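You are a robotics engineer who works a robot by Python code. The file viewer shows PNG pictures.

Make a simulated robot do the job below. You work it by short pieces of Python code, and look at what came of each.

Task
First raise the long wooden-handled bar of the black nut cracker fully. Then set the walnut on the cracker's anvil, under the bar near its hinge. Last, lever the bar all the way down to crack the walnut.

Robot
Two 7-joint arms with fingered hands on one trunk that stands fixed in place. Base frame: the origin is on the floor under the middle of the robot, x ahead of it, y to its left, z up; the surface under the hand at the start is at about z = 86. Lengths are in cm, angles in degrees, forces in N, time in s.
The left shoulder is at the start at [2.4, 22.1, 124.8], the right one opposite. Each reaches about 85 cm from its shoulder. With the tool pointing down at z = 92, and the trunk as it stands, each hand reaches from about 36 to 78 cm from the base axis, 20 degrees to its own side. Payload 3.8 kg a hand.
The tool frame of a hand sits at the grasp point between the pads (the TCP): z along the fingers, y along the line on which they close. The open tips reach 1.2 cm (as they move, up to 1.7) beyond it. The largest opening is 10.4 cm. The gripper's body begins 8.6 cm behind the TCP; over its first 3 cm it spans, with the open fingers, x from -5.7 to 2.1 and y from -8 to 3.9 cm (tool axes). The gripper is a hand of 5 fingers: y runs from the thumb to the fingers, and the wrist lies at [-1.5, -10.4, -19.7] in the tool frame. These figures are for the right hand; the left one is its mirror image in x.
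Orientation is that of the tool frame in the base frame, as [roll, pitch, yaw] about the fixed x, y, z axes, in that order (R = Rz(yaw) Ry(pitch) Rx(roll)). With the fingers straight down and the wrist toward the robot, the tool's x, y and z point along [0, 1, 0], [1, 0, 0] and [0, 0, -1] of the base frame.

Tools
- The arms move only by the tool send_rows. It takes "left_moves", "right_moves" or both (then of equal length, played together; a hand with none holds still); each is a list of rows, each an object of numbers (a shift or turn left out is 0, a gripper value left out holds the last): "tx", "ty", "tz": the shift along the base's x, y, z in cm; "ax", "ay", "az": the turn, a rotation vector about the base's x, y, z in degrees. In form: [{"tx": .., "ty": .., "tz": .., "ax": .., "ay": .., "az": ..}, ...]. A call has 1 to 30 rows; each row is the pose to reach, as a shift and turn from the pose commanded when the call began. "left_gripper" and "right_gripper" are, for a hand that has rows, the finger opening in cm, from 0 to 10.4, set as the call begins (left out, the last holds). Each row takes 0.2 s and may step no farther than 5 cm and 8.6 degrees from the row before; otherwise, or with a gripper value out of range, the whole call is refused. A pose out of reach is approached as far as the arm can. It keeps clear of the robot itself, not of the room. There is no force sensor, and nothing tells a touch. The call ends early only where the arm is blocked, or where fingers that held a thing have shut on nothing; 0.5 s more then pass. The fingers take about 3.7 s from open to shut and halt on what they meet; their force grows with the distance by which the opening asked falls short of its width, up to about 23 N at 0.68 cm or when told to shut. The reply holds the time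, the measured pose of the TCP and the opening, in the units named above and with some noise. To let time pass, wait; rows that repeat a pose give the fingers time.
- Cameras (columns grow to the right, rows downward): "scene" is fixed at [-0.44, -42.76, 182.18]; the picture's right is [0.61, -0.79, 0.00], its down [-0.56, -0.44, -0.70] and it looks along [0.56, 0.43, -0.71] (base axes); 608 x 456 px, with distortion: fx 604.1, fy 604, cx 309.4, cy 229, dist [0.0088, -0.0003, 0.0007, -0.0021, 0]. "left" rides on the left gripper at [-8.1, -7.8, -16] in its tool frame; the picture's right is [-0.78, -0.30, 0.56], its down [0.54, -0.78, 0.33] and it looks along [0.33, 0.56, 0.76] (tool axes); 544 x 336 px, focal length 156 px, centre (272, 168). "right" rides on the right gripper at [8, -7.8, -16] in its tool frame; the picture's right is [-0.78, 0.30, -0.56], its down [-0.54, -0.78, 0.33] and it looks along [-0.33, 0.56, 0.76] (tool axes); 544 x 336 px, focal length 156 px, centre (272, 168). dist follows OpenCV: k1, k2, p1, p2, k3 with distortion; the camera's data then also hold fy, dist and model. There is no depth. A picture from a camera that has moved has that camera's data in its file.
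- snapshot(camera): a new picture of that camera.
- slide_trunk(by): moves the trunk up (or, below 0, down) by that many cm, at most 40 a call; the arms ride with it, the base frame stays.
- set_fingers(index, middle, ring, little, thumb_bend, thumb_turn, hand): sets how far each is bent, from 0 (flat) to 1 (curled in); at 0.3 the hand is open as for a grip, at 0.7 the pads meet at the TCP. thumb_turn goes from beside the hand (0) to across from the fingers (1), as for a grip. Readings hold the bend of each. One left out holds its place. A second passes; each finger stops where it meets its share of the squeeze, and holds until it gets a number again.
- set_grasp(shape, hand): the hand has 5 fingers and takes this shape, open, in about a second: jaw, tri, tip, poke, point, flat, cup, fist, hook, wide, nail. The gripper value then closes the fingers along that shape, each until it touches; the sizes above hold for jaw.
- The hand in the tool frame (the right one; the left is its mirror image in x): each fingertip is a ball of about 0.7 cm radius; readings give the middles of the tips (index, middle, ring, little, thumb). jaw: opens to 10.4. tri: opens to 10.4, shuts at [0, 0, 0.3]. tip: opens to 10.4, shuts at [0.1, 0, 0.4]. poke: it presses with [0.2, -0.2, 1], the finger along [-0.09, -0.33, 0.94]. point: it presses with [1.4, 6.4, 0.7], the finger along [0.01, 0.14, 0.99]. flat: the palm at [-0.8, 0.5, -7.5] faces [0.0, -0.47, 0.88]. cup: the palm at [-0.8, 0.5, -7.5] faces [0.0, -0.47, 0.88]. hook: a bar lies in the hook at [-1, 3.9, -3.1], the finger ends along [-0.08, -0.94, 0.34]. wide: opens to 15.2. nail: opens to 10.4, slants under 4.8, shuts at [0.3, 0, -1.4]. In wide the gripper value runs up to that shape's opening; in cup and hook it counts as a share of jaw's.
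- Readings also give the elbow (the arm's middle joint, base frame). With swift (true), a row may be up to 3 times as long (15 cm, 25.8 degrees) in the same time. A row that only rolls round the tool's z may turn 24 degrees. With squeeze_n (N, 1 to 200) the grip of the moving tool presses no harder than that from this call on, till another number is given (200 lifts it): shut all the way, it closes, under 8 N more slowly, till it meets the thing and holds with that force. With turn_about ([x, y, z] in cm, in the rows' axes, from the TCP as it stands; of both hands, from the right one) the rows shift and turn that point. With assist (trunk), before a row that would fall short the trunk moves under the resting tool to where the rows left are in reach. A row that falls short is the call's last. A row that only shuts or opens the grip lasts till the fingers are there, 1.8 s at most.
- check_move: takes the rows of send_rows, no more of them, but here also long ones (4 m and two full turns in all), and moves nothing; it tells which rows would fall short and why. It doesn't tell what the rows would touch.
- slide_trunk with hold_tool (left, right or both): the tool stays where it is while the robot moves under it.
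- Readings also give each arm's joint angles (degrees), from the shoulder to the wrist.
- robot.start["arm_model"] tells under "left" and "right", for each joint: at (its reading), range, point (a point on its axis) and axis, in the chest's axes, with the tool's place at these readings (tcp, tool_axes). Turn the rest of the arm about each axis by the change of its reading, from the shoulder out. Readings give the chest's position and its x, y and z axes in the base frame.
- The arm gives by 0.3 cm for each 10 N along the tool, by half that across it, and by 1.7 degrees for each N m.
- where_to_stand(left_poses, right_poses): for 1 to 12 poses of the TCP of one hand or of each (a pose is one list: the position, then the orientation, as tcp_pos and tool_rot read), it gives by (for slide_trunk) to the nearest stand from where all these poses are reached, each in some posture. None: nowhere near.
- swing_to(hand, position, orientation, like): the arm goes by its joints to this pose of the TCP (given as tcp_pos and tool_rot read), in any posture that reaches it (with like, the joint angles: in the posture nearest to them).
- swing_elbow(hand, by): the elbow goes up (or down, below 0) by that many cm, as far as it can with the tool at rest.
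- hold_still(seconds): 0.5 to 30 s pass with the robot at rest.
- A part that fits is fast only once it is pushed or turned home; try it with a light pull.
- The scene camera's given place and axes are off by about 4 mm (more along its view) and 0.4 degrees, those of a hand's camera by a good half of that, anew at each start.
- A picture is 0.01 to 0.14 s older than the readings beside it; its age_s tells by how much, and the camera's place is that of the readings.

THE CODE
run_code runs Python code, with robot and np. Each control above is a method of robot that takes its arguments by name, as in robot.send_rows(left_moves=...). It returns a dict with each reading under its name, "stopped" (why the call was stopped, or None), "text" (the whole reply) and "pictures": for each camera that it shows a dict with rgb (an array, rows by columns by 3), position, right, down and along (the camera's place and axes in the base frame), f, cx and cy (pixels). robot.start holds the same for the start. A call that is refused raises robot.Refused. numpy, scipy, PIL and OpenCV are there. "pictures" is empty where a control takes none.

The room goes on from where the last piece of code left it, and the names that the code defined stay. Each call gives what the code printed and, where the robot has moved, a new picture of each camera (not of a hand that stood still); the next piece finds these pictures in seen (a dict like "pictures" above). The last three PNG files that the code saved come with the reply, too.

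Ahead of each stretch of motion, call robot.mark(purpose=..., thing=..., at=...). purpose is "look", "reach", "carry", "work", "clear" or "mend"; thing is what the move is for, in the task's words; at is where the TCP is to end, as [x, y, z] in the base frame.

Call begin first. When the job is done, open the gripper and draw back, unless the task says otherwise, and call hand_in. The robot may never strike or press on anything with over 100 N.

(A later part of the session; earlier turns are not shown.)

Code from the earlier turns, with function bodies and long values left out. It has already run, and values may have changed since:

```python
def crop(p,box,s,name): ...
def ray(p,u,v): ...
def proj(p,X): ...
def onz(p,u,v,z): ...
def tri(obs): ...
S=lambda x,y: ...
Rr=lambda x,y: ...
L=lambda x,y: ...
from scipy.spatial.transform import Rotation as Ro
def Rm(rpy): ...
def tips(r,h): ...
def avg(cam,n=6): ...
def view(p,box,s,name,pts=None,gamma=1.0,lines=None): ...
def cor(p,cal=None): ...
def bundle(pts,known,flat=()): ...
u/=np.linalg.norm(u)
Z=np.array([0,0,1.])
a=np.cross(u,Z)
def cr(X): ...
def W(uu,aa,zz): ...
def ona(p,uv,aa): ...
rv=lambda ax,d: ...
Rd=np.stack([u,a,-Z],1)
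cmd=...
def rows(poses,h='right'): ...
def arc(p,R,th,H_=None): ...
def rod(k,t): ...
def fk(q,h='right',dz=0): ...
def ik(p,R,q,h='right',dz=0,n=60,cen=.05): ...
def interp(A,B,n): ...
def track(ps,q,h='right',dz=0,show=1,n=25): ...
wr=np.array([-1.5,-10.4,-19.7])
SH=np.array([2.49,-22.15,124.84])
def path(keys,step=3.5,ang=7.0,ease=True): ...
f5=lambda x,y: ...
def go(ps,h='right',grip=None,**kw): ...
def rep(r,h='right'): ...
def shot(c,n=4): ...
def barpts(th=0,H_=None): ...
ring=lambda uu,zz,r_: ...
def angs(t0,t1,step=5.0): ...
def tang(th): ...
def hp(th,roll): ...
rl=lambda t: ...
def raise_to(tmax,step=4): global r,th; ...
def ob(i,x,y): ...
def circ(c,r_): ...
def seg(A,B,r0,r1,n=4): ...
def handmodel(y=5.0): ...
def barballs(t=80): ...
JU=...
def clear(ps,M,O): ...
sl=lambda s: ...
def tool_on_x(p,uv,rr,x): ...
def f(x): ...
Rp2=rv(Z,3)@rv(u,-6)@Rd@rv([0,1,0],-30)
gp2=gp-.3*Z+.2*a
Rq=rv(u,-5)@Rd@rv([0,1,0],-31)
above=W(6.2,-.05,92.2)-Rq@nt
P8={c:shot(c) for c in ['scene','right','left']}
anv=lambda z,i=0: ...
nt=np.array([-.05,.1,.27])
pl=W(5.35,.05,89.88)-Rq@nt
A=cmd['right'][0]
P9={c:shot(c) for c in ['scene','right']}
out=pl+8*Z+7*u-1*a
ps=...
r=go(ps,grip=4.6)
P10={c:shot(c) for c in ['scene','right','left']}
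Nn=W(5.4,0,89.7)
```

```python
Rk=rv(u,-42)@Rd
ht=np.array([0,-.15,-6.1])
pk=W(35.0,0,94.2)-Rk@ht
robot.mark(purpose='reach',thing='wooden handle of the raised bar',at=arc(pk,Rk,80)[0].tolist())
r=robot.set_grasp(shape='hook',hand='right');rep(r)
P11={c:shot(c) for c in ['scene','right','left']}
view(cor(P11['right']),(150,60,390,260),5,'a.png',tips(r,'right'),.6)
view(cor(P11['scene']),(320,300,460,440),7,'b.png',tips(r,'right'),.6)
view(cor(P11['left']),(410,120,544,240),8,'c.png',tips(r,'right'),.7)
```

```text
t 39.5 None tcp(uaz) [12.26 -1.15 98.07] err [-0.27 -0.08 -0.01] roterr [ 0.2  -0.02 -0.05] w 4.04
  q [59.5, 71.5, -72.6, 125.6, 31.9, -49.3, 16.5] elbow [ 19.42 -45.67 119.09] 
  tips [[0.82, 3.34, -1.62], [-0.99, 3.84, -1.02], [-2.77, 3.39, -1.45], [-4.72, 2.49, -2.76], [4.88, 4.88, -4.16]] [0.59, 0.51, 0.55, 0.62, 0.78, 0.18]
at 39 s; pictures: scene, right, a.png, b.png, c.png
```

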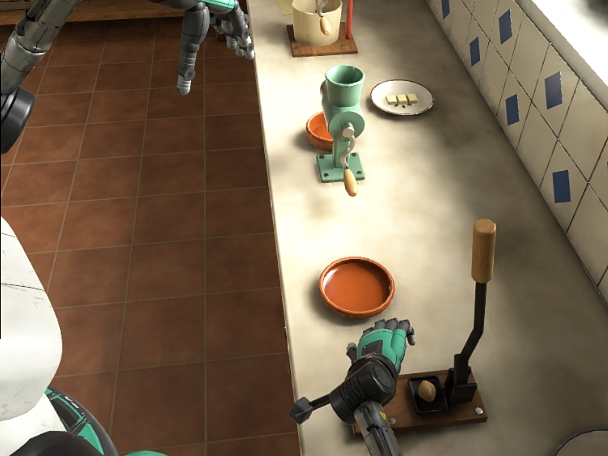

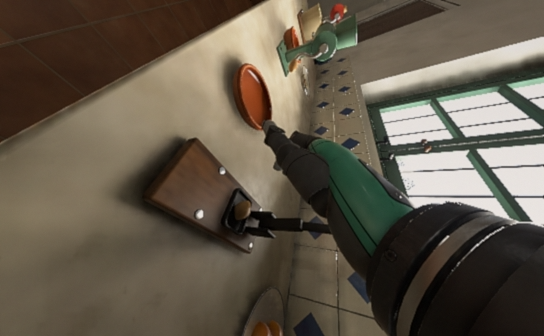

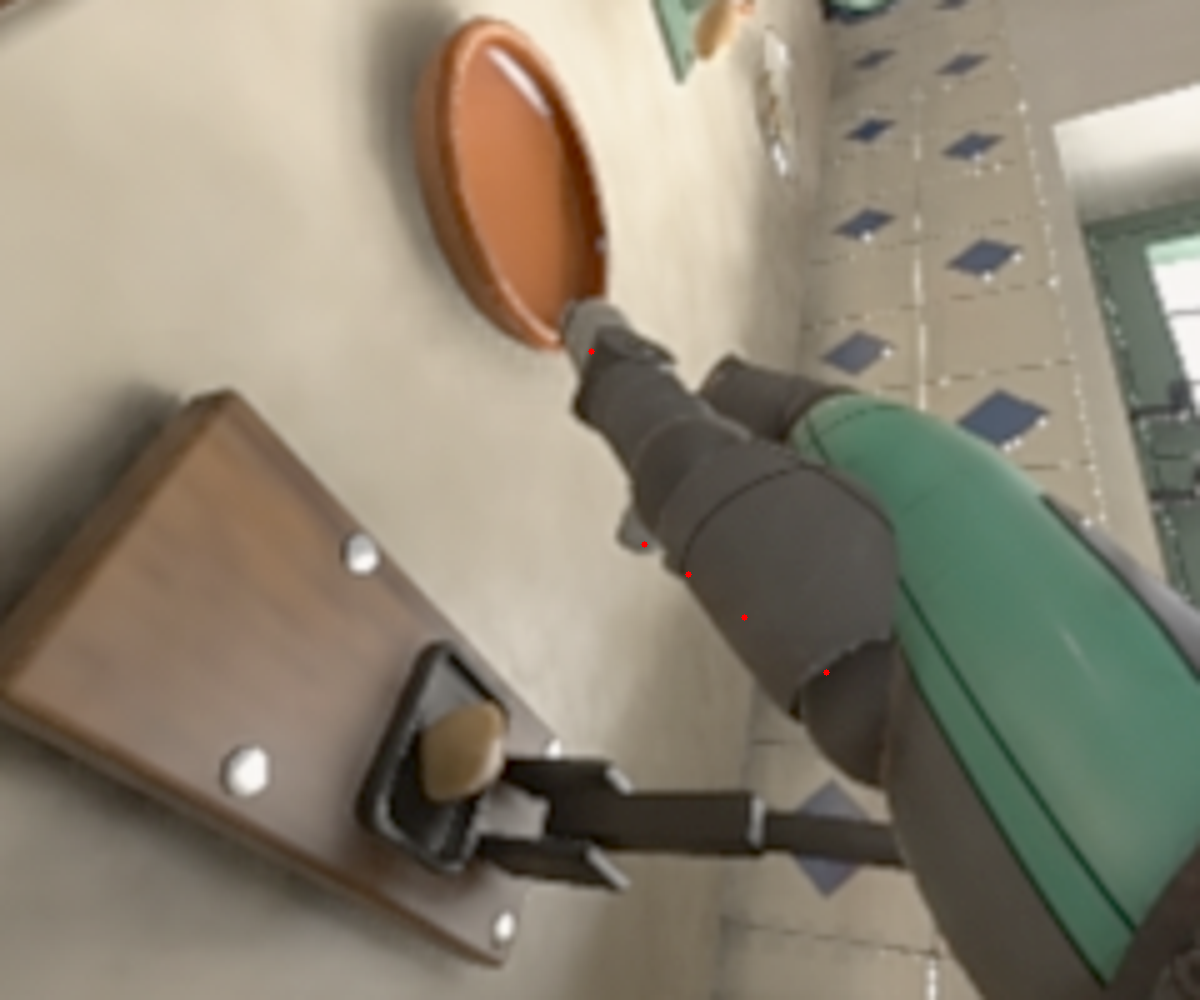

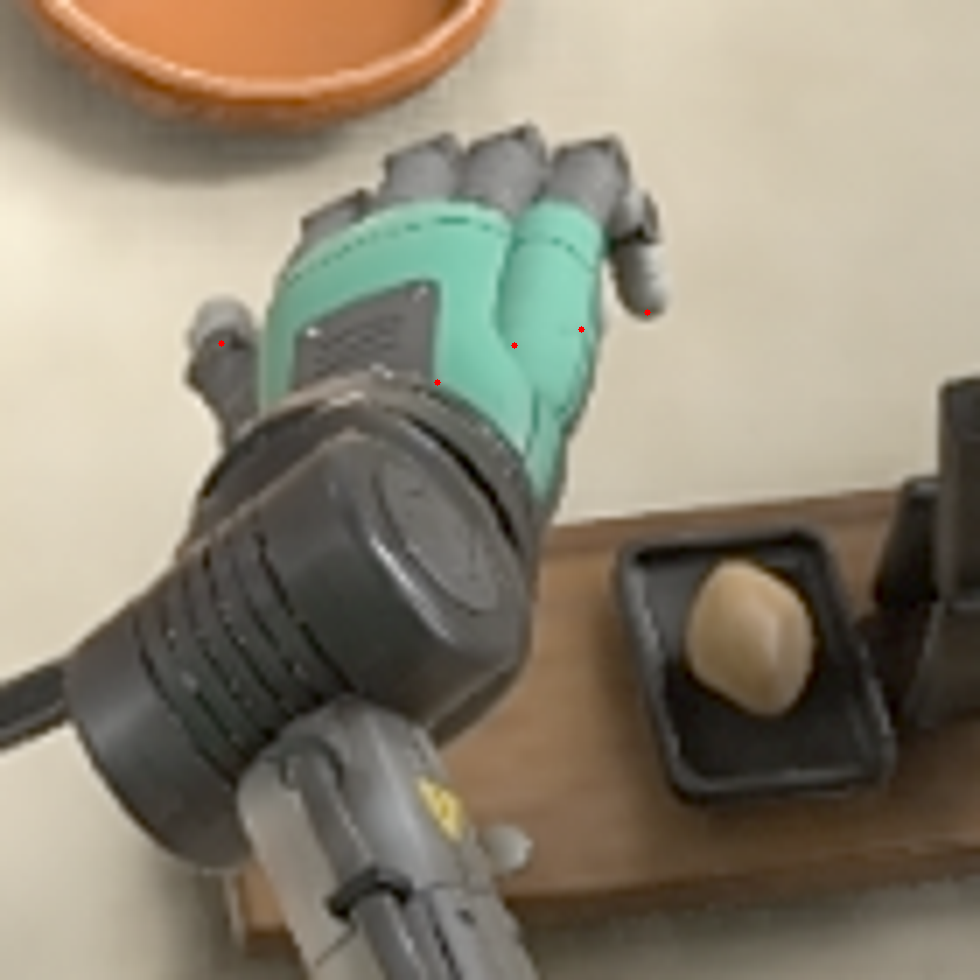

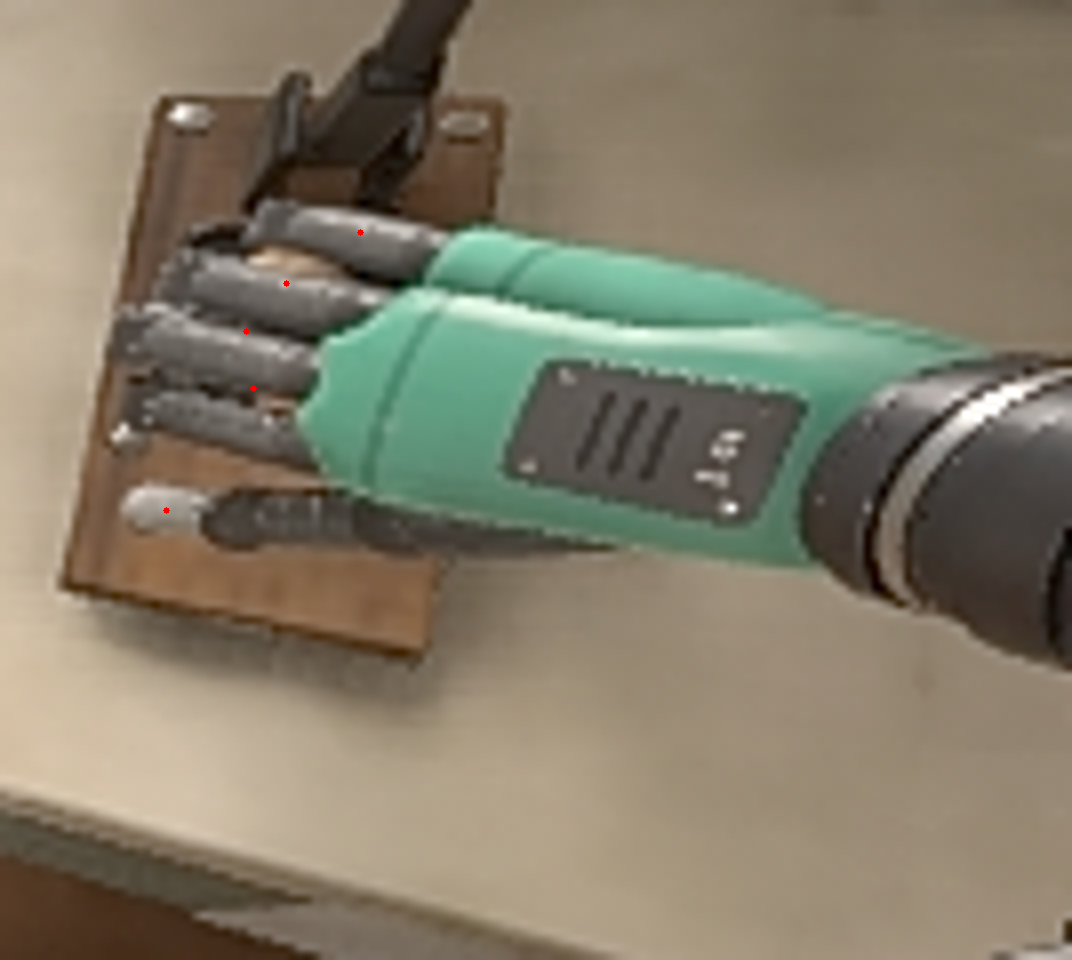

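```python
def hookmodel():
    M=[]
    for x,xm,pip,dip,tip in [(.8,1.1,(6.2,-4.7),(5.0,-2.3),(2.9,-1.45)),(-1,-.9,(6.6,-4.2),(5.5,-1.7),(3.4,-.85)),(-2.8,-2.9,(6.2,-4.6),(5,-2.1),(2.95,-1.3)),(-4.8,-4.8,(5.2,-5.6),(4.1,-3.3),(2.05,-2.6))]:
        c=[(xm,2.8,-7.8),(x,*pip),(x,*dip),(x,*tip)]
        for A,B in zip(c,c[1:]):M+=seg(A,B,.9,.9)
    M+=seg((.8,-2.5,-10.5),(3.2,1.5,-7),1.6,1.4)+seg((3.2,1.5,-7),(5,5.3,-3.9),1.1,.8)
    for x in (.4,-1.7,-3.9):M+=seg((x,2,-8.6),(x,-5,-13),1.7,2.3,6)
    M+=[np.r_[-1.5,-7,-15.5,4.5],np.r_[-4,-10.4,-19.7,4.8],np.r_[1,-10.4,-19.7,4.8],np.r_[8.3,-8.3,-17,2.8]]
    return np.array(M)
ht=np.array([0,.7,-5.65])
pk=W(36.4,0,94.2)-Rk@ht
G=arc(pk,Rk,80);print(cr(G[0]),cr(G[0]+G[1]@wr))
c0=cmd['right'];sl=lambda s:Ro.from_rotvec(Ro.from_matrix(G[1]@c0[1].T).as_rotvec()*s).as_matrix()@c0[1]
nb=tang(80);ab=rv(a,80)@u
ps=path([c0,(W(13.5,3,114),sl(.33)),(W(12.5,4,130.5),sl(.62)),(W(7.5,3.6,136.5),sl(.82)),(G[0]+2.2*nb+5.5*ab,sl(.97)),(G[0]+1.8*nb+.8*ab,G[1]),G],step=4,ang=7.5)
print(len(ps),clear(ps,hookmodel(),barballs()),clear(ps,hookmodel(),JU),np.round([np.linalg.norm(p+R@wr-SH) for p,R in ps]))
print(np.hstack([cr([p for p,R in ps]),cr([p+R@wr for p,R in ps])]))
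print(robot.check_move(right_moves=rows(ps+[arc(pk,Rk,t) for t in np.linspace(70,-4,30-len(ps))]))['text'])
```

```text
[  8.36   3.26 127.09] [  0.53 -17.65 126.94]
19 [ 7.29  7.41  6.88  5.29  3.9   2.51  1.06 -0.25  0.46  2.12  2.25  2.67
  3.53  3.28  1.95  0.79  0.72  0.66 -0.45] [19.62 19.36 19.25 19.29 19.44 18.9  17.82 16.87 16.1  15.35 14.71 14.2
 13.96 13.63 13.07 12.63 12.36 11.16 10.88] [34. 35. 36. 37. 38. 40. 41. 43. 45. 46. 48. 50. 52. 52. 51. 50. 50. 49.
 48.]
[[ 12.75  -0.46  99.67  20.61 -12.72 116.6 ]
 [ 13.03   0.46 102.34  19.25 -12.4  119.5 ]
 [ 13.25   1.35 105.31  17.72 -12.19 122.49]
 [ 13.4    2.1  108.37  16.14 -12.15 125.34]
 [ 13.48   2.69 111.53  14.54 -12.29 128.07]
 [ 13.5    3.08 114.8   12.95 -12.62 130.67]
 [ 13.42   3.4  118.49  11.37 -13.01 133.49]
 [ 13.26   3.66 122.29   9.87 -13.42 136.26]
 [ 13.     3.87 126.05   8.39 -13.87 138.79]
 [ 12.67   3.99 129.32   6.98 -14.39 140.65]
 [ 11.97   3.98 131.89   5.38 -14.98 141.67]
 [ 10.04   3.86 134.37   2.74 -15.62 142.48]
 [  8.09   3.7  136.12   0.3  -16.24 142.48]
 [  7.42   3.55 136.4   -0.65 -16.77 140.93]
 [  7.31   3.39 135.34  -0.84 -17.23 138.02]
 [  7.16   3.26 133.04  -0.83 -17.57 133.85]
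 [  6.82   3.26 129.74  -1.04 -17.64 129.74]
 [  7.18   3.26 127.63  -0.64 -17.65 127.48]
 [  8.36   3.26 127.09   0.53 -17.65 126.94]]
every row is in reach
right fingertips at the last pose, as now bent (base frame): [[35.7, -0.7, 90.4], [37.5, -1.4, 90.4], [38.4, -3.1, 90.6], [38.6, -5.5, 91.1], [32.2, 1.9, 93.1]]
at 39 s; pictures: scene
```

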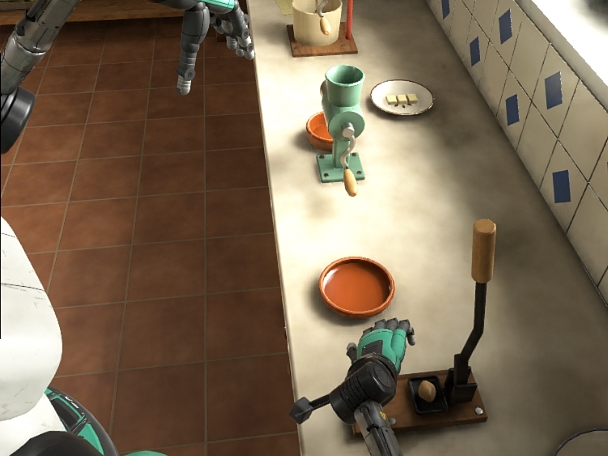

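```python
G1=(G[0]+.15*nb,G[1])
ps=path([c0,(W(16,3,114),sl(.33)),(W(15,4.5,130.5),sl(.62)),(W(8,4.8,136.3),sl(.82)),(G[0]+2.4*nb+5.5*ab+1.3*a,sl(.97)),(G[0]+2.0*nb+.5*ab+1.0*a,G[1]),G1],step=4,ang=7.5)
c=clear(ps,hookmodel(),barballs());print(len(ps),c,np.round([np.linalg.norm(p+R@wr-SH) for p,R in ps]))
t=robot.check_move(right_moves=rows(ps+[arc(pk,Rk,t) for t in np.linspace(70,-4,30-len(ps))]))['text'];print(t)
if c[:-2].min()>1.2 and t.startswith('every'):
    robot.mark(purpose='reach',thing='wooden handle of the raised bar',at=G1[0].tolist())
    r=go(ps)
    P12={c:shot(c) for c in ['scene','right','left']}
    view(cor(P12['right']),(190,90,390,260),5,'a.png',tips(r,'right'),.6,[barpts(80)])
    view(cor(P12['scene']),(430,170,570,330),7,'b.png',tips(r,'right'),.6,[barpts(80)])
    view(cor(P12['left']),(424,0,544,120),8,'c.png',tips(r,'right'),.7)
```

```text
19 [ 7.7   8.42  8.44  7.37  6.24  4.9   3.46  2.21  2.33  3.25  3.92  3.58
  3.99  3.76  2.79  2.06  1.85  0.4  -0.36] [34. 34. 34. 35. 36. 38. 39. 41. 43. 44. 46. 49. 52. 52. 51. 51. 50. 49.
 48.]
every row is in reach
right fingertips at the last pose, as now bent (base frame): [[35.7, -0.7, 90.4], [37.5, -1.4, 90.4], [38.4, -3.1, 90.6], [38.6, -5.5, 91.1], [32.2, 1.9, 93.1]]
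t 43.7 None tcp(uaz) [  8.24   2.99 126.85] err [ 0.03 -0.27 -0.26] roterr [-0.34  0.11 -0.2 ] w 3.99
  q [52.8, 64.9, -34.5, 90.1, 142.4, -44.9, 17.2] elbow [ 18.84 -43.8  117.78] 
  tips [[0.8, 3.29, -1.64], [-0.99, 3.73, -0.97], [-2.81, 3.1, -1.4], [-4.71, 2.14, -2.98], [4.96, 4.77, -4.18]] [0.6, 0.52, 0.58, 0.68, 0.78, 0.13]
at 44 s; pictures: scene, right, a.png, b.png, c.png
```

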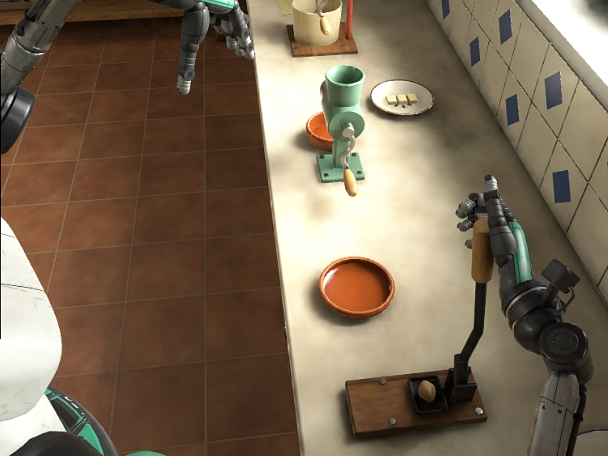

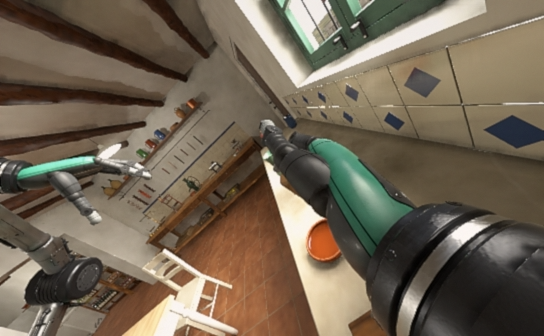

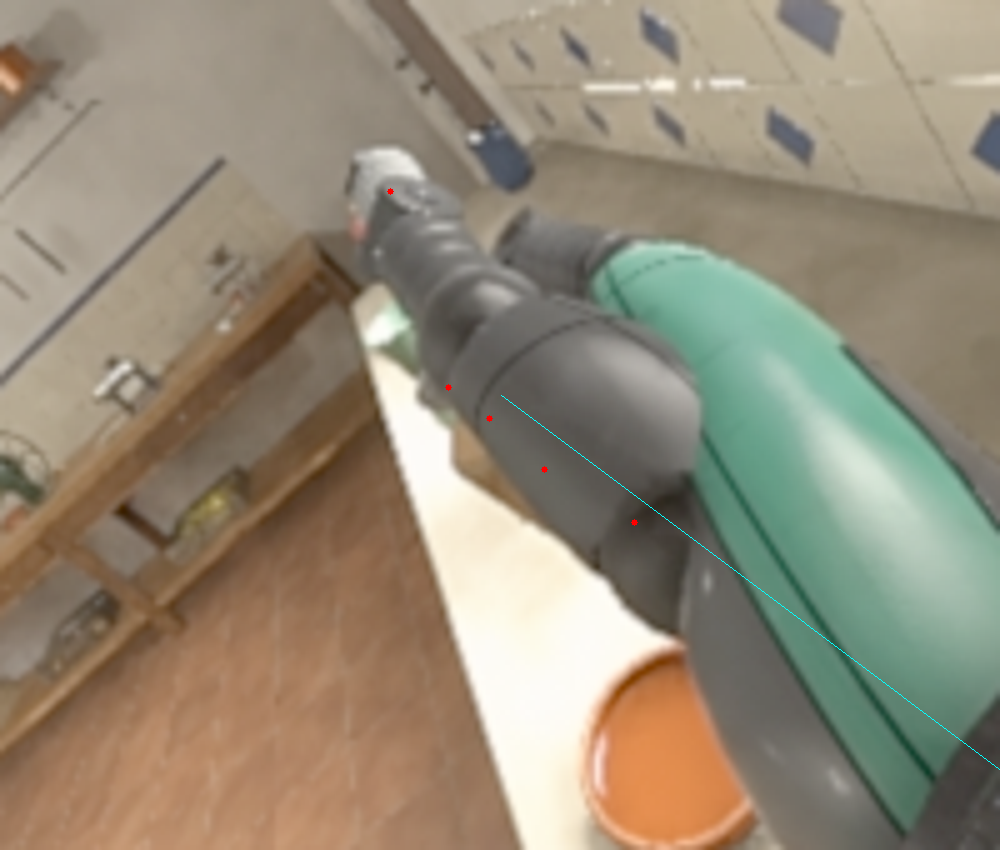

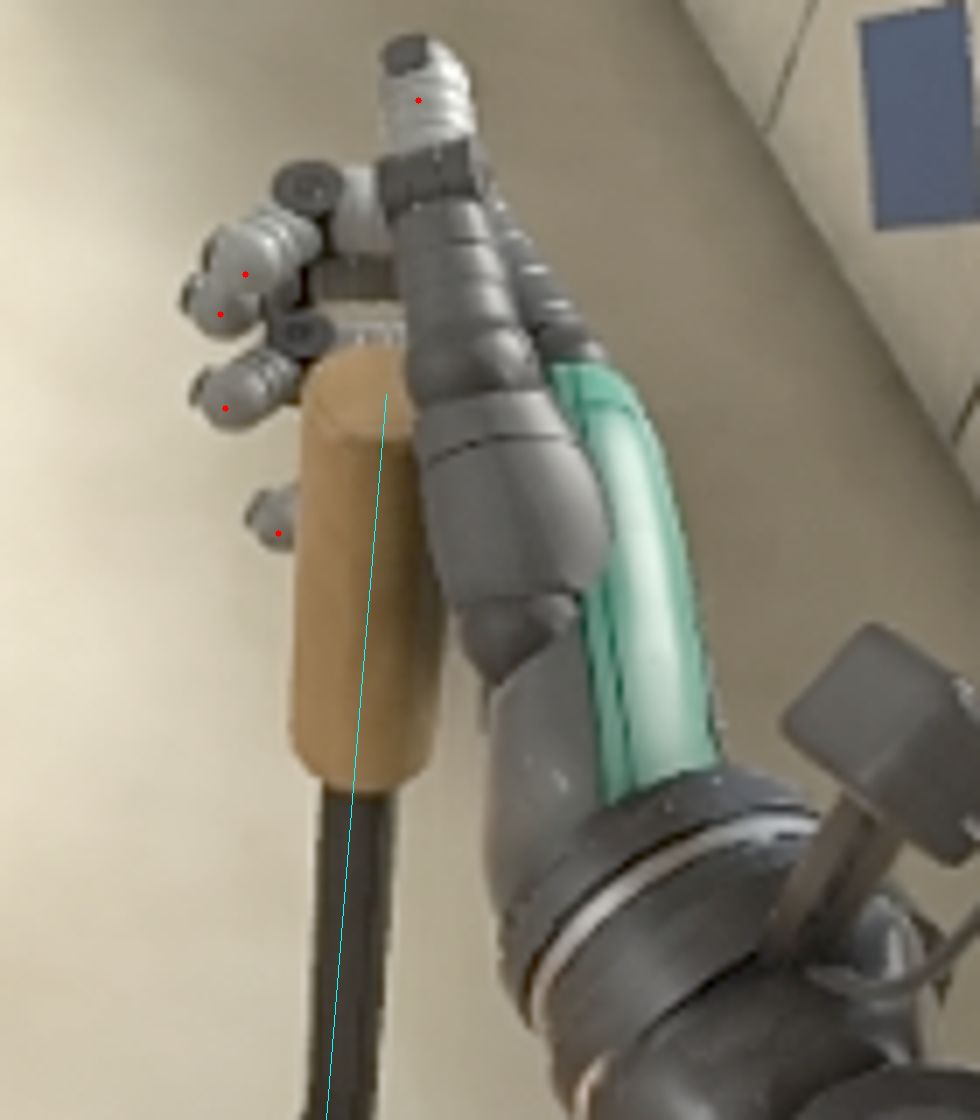

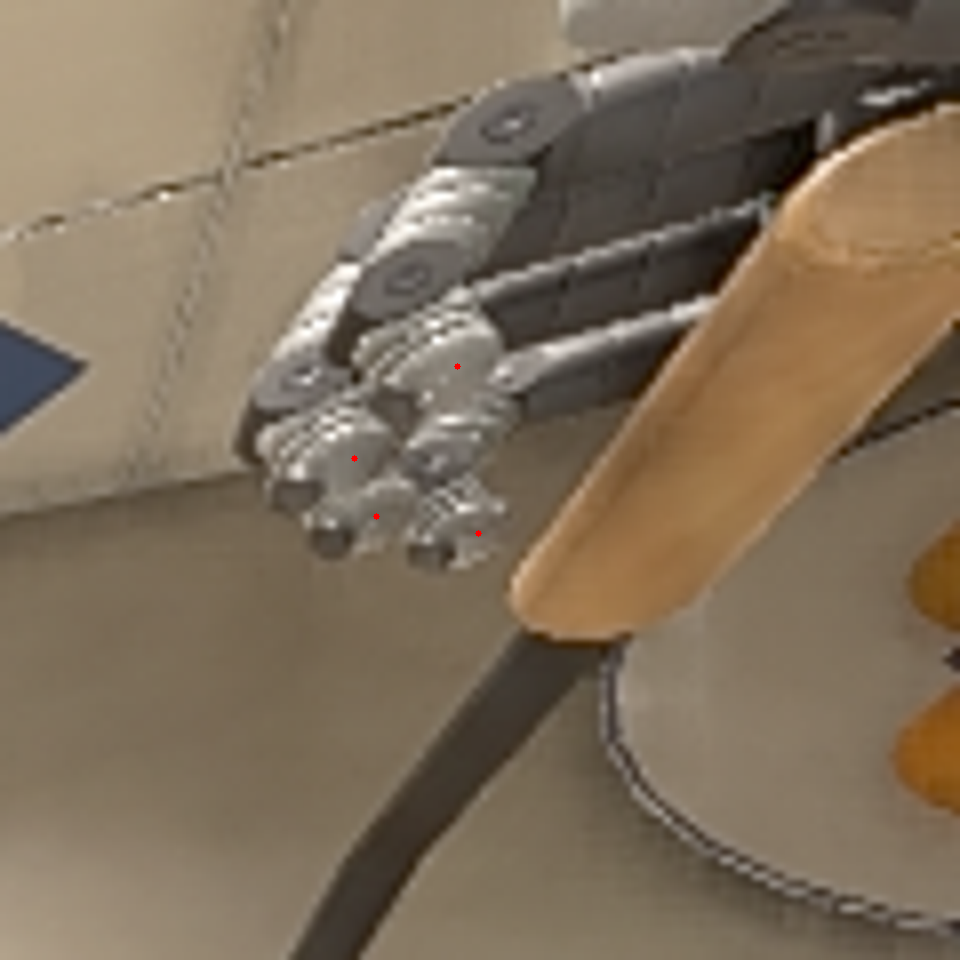

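```python
r=go([G],grip=0,squeeze_n=15)
P13={c:shot(c) for c in ['scene','left']}
view(cor(P13['scene']),(430,170,570,330),7,'b.png',tips(r,'right'),.6,[barpts(80)])
view(cor(P13['left']),(424,0,544,120),8,'c.png',tips(r,'right'),.7)
print(robot.check_move(right_moves=rows([arc(pk,Rk,t) for t in angs(80,-4)]))['text'])
```

```text
t 44.4 None tcp(uaz) [  8.37   3.23 126.91] err [ 0.01 -0.03 -0.18] roterr [-0.27  0.2   0.39] w 2.41
  q [53.0, 64.6, -34.7, 90.1, 142.3, -45.0, 17.3] elbow [ 18.84 -43.47 117.45] 
  tips [[0.8, 1.39, -2.96], [-1.13, 1.61, -2.47], [-2.74, 1.23, -2.98], [-4.46, 0.76, -4.14], [4.96, 4.77, -4.18]] [0.78, 0.76, 0.77, 0.78, 0.78, 0.13]
every row is in reach
right fingertips at the last pose, as now bent (base frame): [[34.0, -2.4, 90.2], [35.7, -3.4, 90.1], [36.4, -4.9, 90.3], [36.8, -6.9, 90.9], [32.1, 2.0, 93.0]]
at 44 s; pictures: scene, right, b.png, c.png
```

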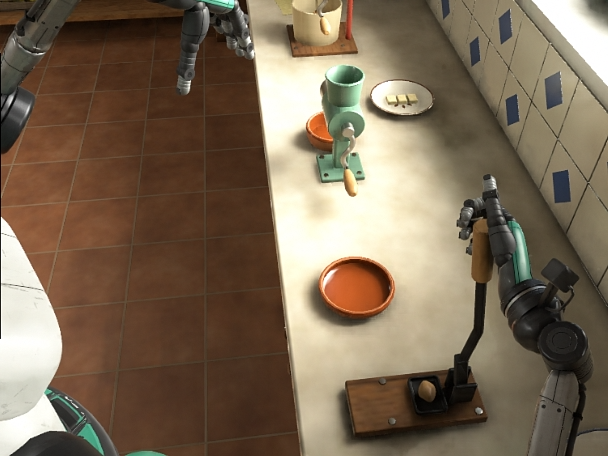

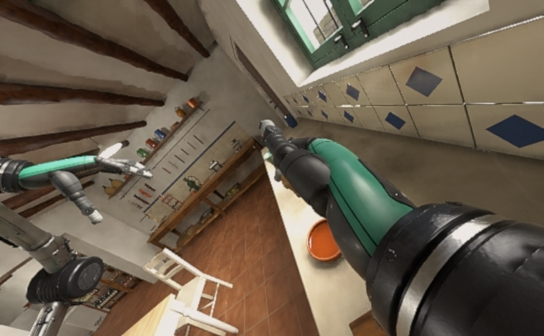

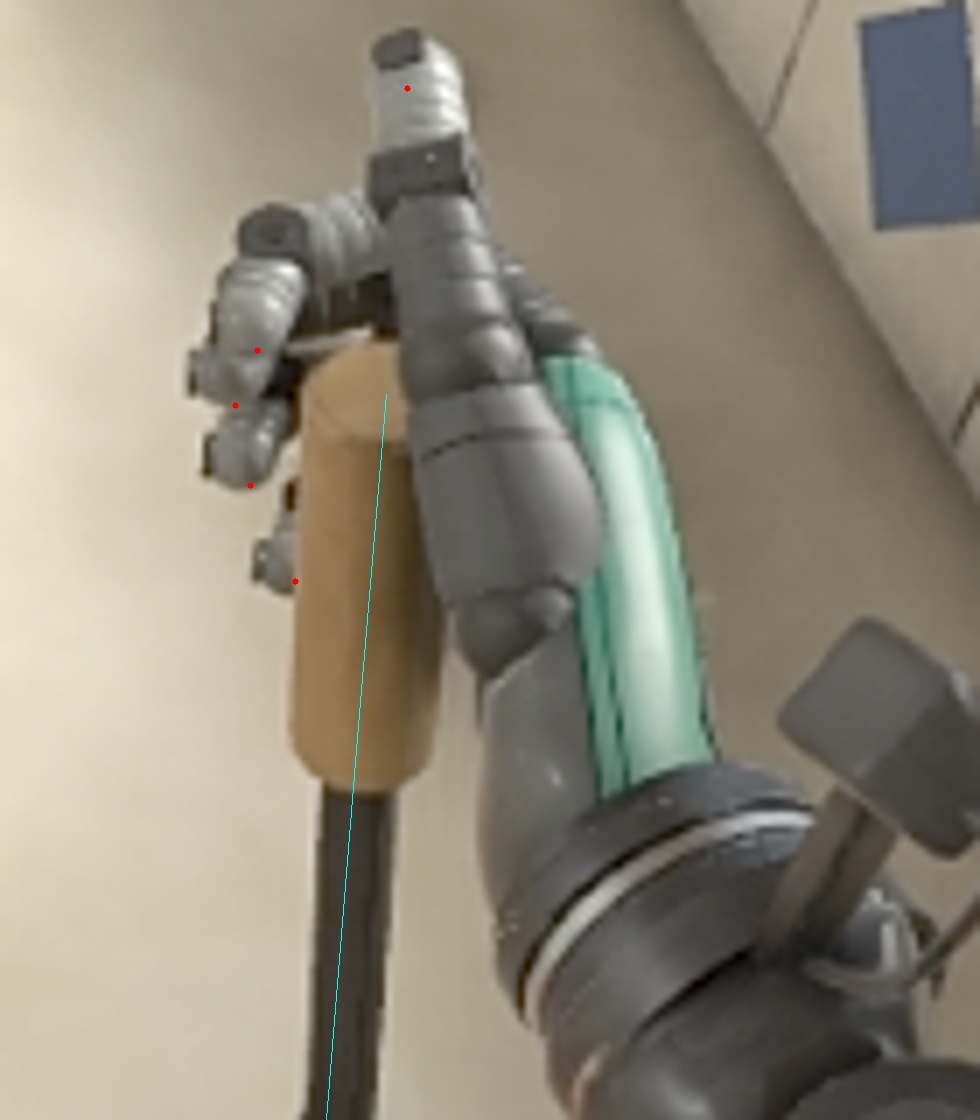

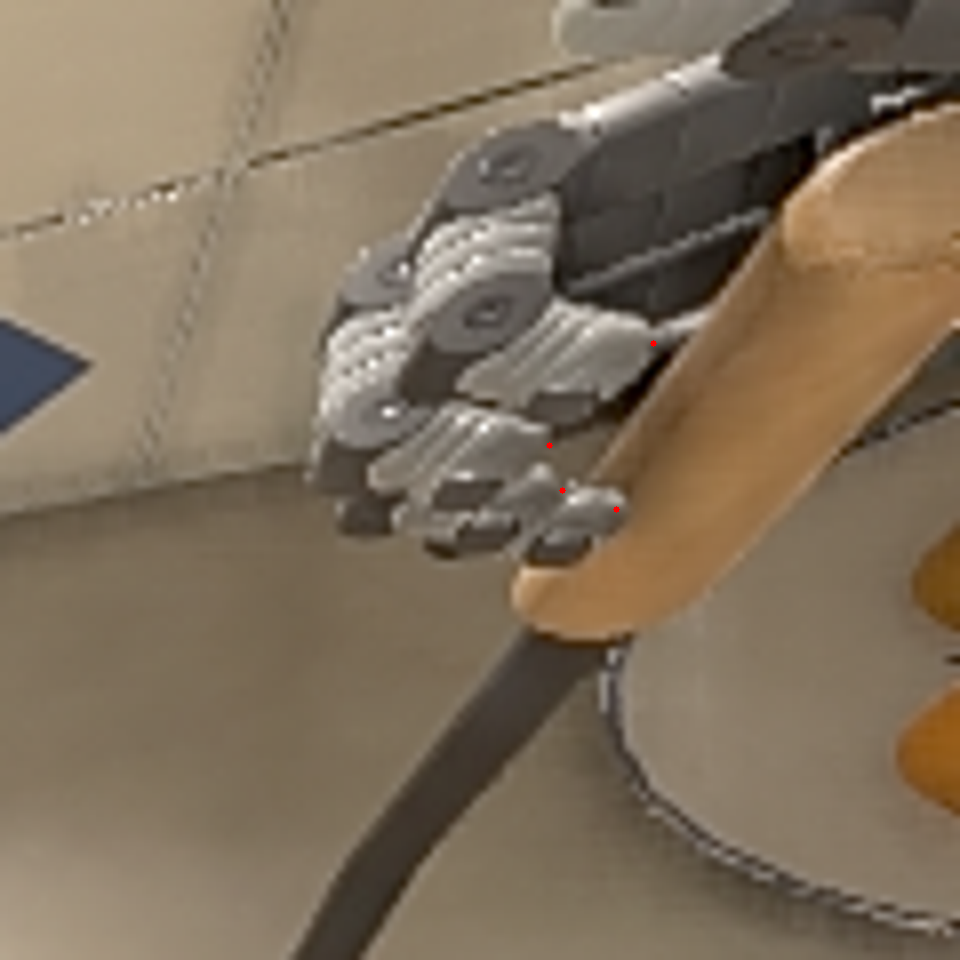

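```python
robot.mark(purpose='work',thing='lever the bar down to crack the walnut',at=pk.tolist())
th=10
r=go([arc(pk,Rk,t) for t in [79.5]+list(angs(79.5,th,5.2))])
def look():
    global Pn
    Pn={c:shot(c) for c in ['scene','right','left']}
    view(cor(Pn['scene']),(220,320,500,456),5,'a.png',None,.6,[barpts(0),barpts(th)])
    view(cor(Pn['scene']),(395,355,495,430),10,'b.png',None,.6)
    view(cor(Pn['left']),(390,110,544,300),6,'c.png',None,.7)
look()
```

```text
t 49.0 None tcp(uaz) [36.25  3.4  95.82] err [ 0.04  0.14 -0.07] roterr [ 0.2  -0.2   0.31] w 1.24
  q [-4.4, 54.7, -36.5, 134.2, -0.6, -12.3, 46.5] elbow [ 29.36 -50.35 106.33] 
  tips [[0.74, 0.41, -4.47], [-0.97, 0.3, -4.45], [-2.76, 0.12, -4.49], [-4.47, 0.62, -4.06], [4.53, 5.05, -4.26]] [0.89, 0.9, 0.87, 0.79, 0.77, 0.13]
at 49 s; pictures: scene, right, a.png, b.png, c.png
```

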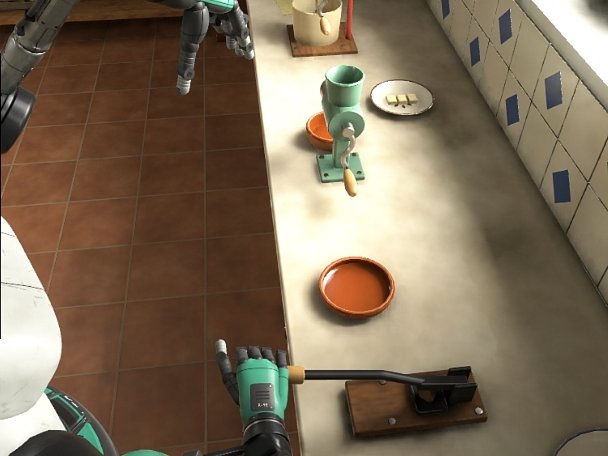

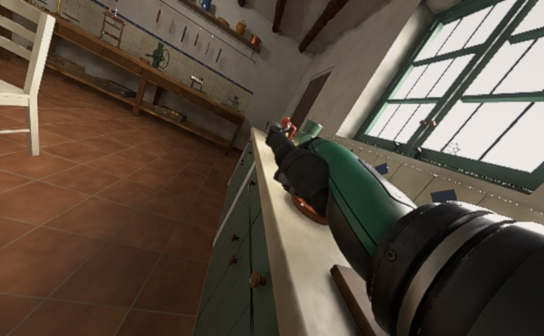

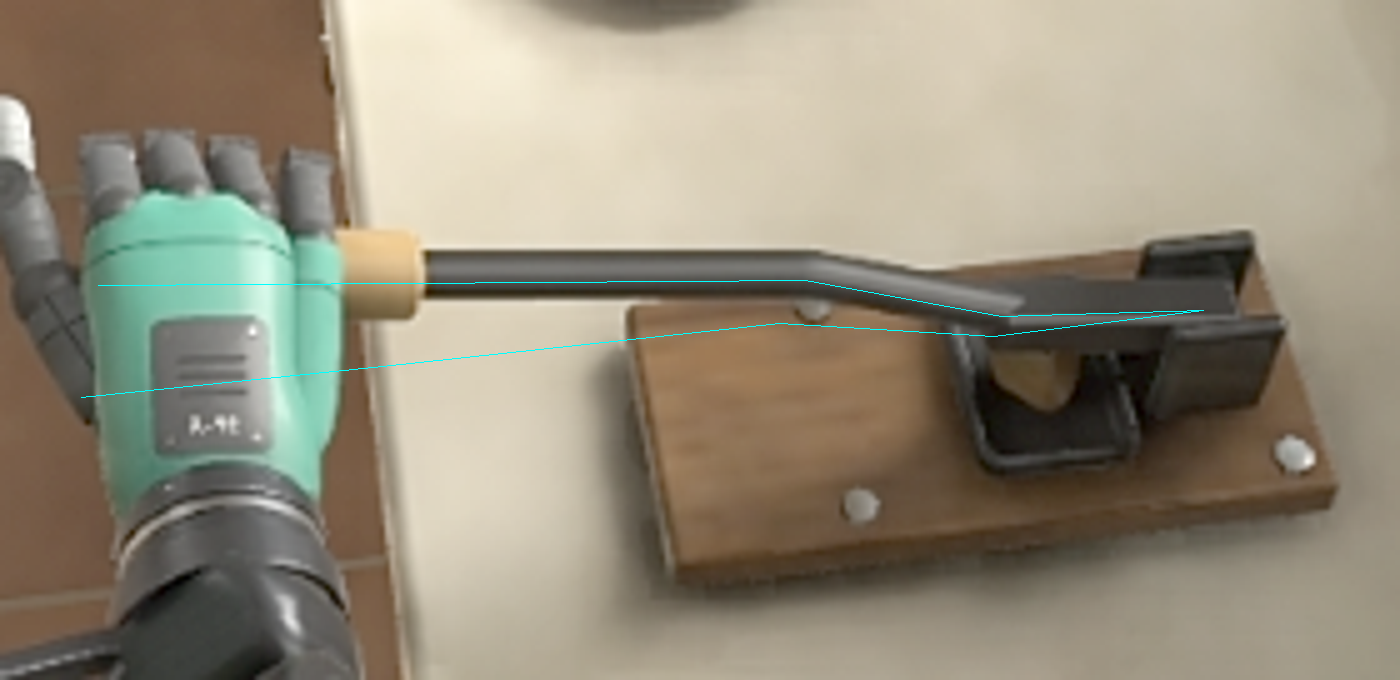

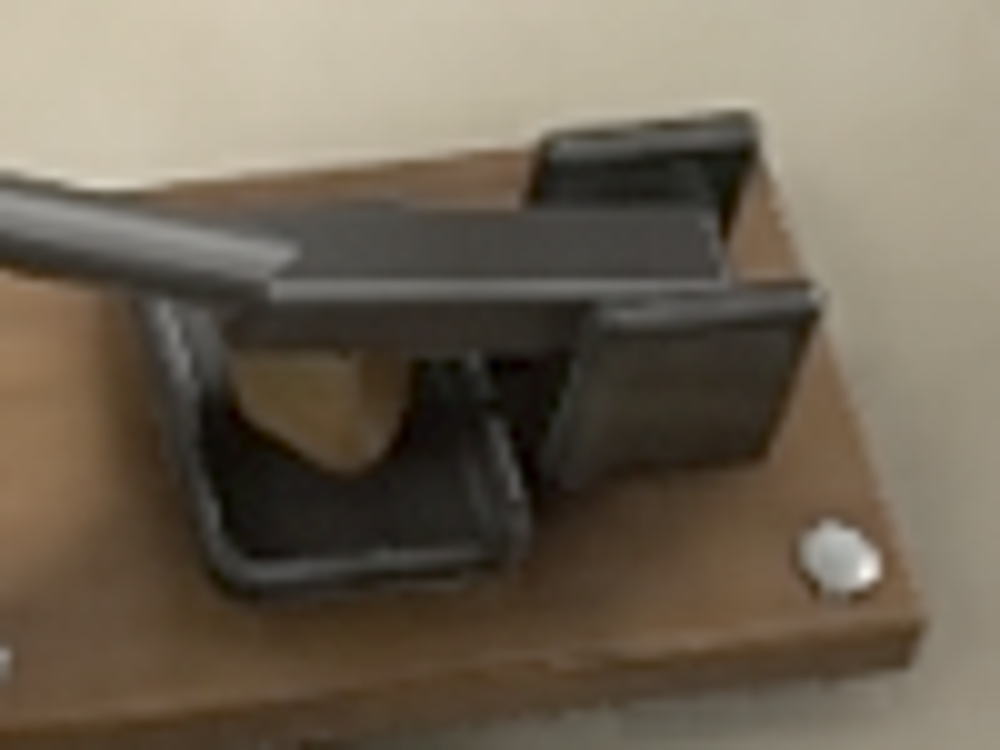

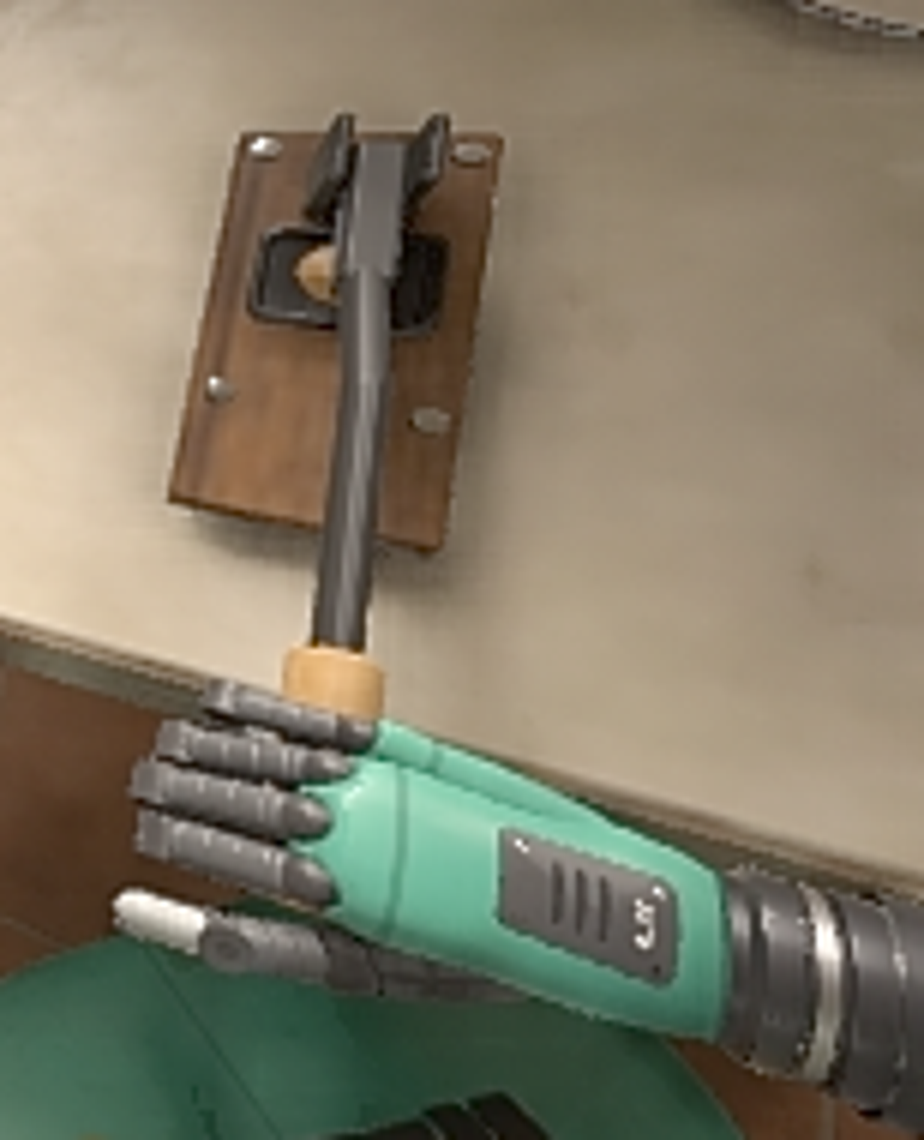

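```python
def give(): return (np.array(r['right_tcp_pos'])-cmd['right'][0])@tang(th)
e=0
while th>-.9:
    step=min(2.0,max(.5,(1.3-e)/.63),th+1.0)
    r=go([arc(pk,Rk,th-step*s) for s in ((1/3,2/3,1) if step>1.2 else (.5,1))]);th-=step
    e=give();print('==',round(th,2),round(e,2),r['chest position'])
    if r['stopped'] or e>1.3: break
look()
```

```text
t 49.9 None tcp(uaz) [36.37  3.39 94.62] err [0.04 0.13 0.  ] roterr [0.4  0.2  0.13] w 1.24
  q [-5.7, 53.0, -36.8, 132.9, -2.9, -11.7, 44.9] elbow [ 30.38 -50.03 105.59] 
  tips [[0.74, 0.41, -4.47], [-0.97, 0.3, -4.45], [-2.76, 0.12, -4.49], [-4.47, 0.62, -4.06], [4.6, 4.88, -4.27]] [0.89, 0.9, 0.87, 0.79, 0.79, 0.13]
== 8.0 -0.0 [-1.46, 0.08, 124.81]
t 50.8 None tcp(uaz) [36.45  3.28 93.78] err [0.04 0.02 0.43] roterr [0.5  0.2  0.62] w 1.23
  q [-6.1, 52.2, -37.4, 131.9, -4.6, -11.4, 43.4] elbow [ 30.93 -50.21 105.3 ] 
  tips [[0.74, 0.41, -4.47], [-0.97, 0.3, -4.45], [-2.76, 0.12, -4.49], [-4.47, 0.62, -4.06], [4.36, 5.05, -4.33]] [0.89, 0.9, 0.87, 0.79, 0.8, 0.13]
== 6.0 0.42 [-1.4, -0.14, 124.89]
t 51.7 None tcp(uaz) [36.37  3.13 93.55] err [-0.08 -0.13  1.08] roterr [1.3  0.58 0.78] w 1.15
  q [-4.9, 53.1, -38.4, 132.0, -4.2, -12.0, 43.1] elbow [ 29.94 -50.4  105.59] 
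  tips [[0.75, 0.26, -4.42], [-1.05, 0.25, -4.56], [-2.76, 0.12, -4.49], [-4.45, 0.55, -4.18], [3.95, 5.33, -4.32]] [0.9, 0.91, 0.87, 0.8, 0.81, 0.13]
== 4.61 1.09 [-1.68, 0.05, 125.03]
t 52.6 None tcp(uaz) [36.55  3.23 92.19] err [ 0.09 -0.03  0.04] roterr [ 0.6  -0.01  0.41] w 1.15
  q [-7.8, 50.3, -37.4, 130.0, -7.3, -10.1, 41.5] elbow [ 31.99 -50.09 104.63] 
  tips [[0.75, 0.26, -4.42], [-1.05, 0.25, -4.56], [-2.76, 0.12, -4.49], [-4.45, 0.55, -4.18], [3.95, 5.33, -4.32]] [0.9, 0.91, 0.87, 0.8, 0.81, 0.13]
== 4.11 0.04 [-1.63, 0.09, 125.0]
t 53.4 None tcp(uaz) [36.66  3.4  91.03] err [0.21 0.14 0.16] roterr [0.4  0.19 0.49] w 1.12
  q [-9.1, 48.4, -37.2, 128.0, -9.6, -8.5, 39.9] elbow [ 32.6  -50.24 104.26] 
  tips [[0.71, 0.14, -4.54], [-1.01, 0.07, -4.53], [-2.63, 0.06, -4.52], [-4.45, 0.55, -4.18], [3.95, 5.33, -4.32]] [0.9, 0.91, 0.88, 0.8, 0.81, 0.13]
== 2.11 0.15 [-1.63, 0.09, 125.02]
t 54.3 None tcp(uaz) [36.38  3.28 89.74] err [-0.03  0.02  0.03] roterr [0.7  0.02 0.27] w 1.13
  q [-10.3, 46.8, -37.0, 126.3, -11.7, -7.6, 38.2] elbow [ 33.36 -50.09 103.43] 
  tips [[0.71, 0.14, -4.54], [-1.01, 0.07, -4.53], [-2.67, -0.04, -4.61], [-4.45, 0.55, -4.18], [3.95, 5.33, -4.32]] [0.9, 0.91, 0.88, 0.8, 0.81, 0.13]
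== 0.28 0.03 [-1.41, 0.05, 124.91]
t 55.3 None tcp(uaz) [36.5   3.33 88.89] err [ 0.15  0.07 -0.01] roterr [ 0.5  -0.2   0.26] w 1.13
  q [-10.7, 45.6, -37.0, 124.9, -13.1, -6.7, 37.1] elbow [ 33.87 -49.78 103.23] 
  tips [[0.71, 0.14, -4.54], [-1.01, 0.07, -4.53], [-2.67, -0.04, -4.61], [-4.45, 0.55, -4.18], [3.95, 5.33, -4.32]] [0.9, 0.91, 0.88, 0.8, 0.81, 0.13]
== -1.0 -0.01 [-1.45, 0.02, 124.91]
at 55 s; pictures: scene, right, a.png, b.png, c.png
```

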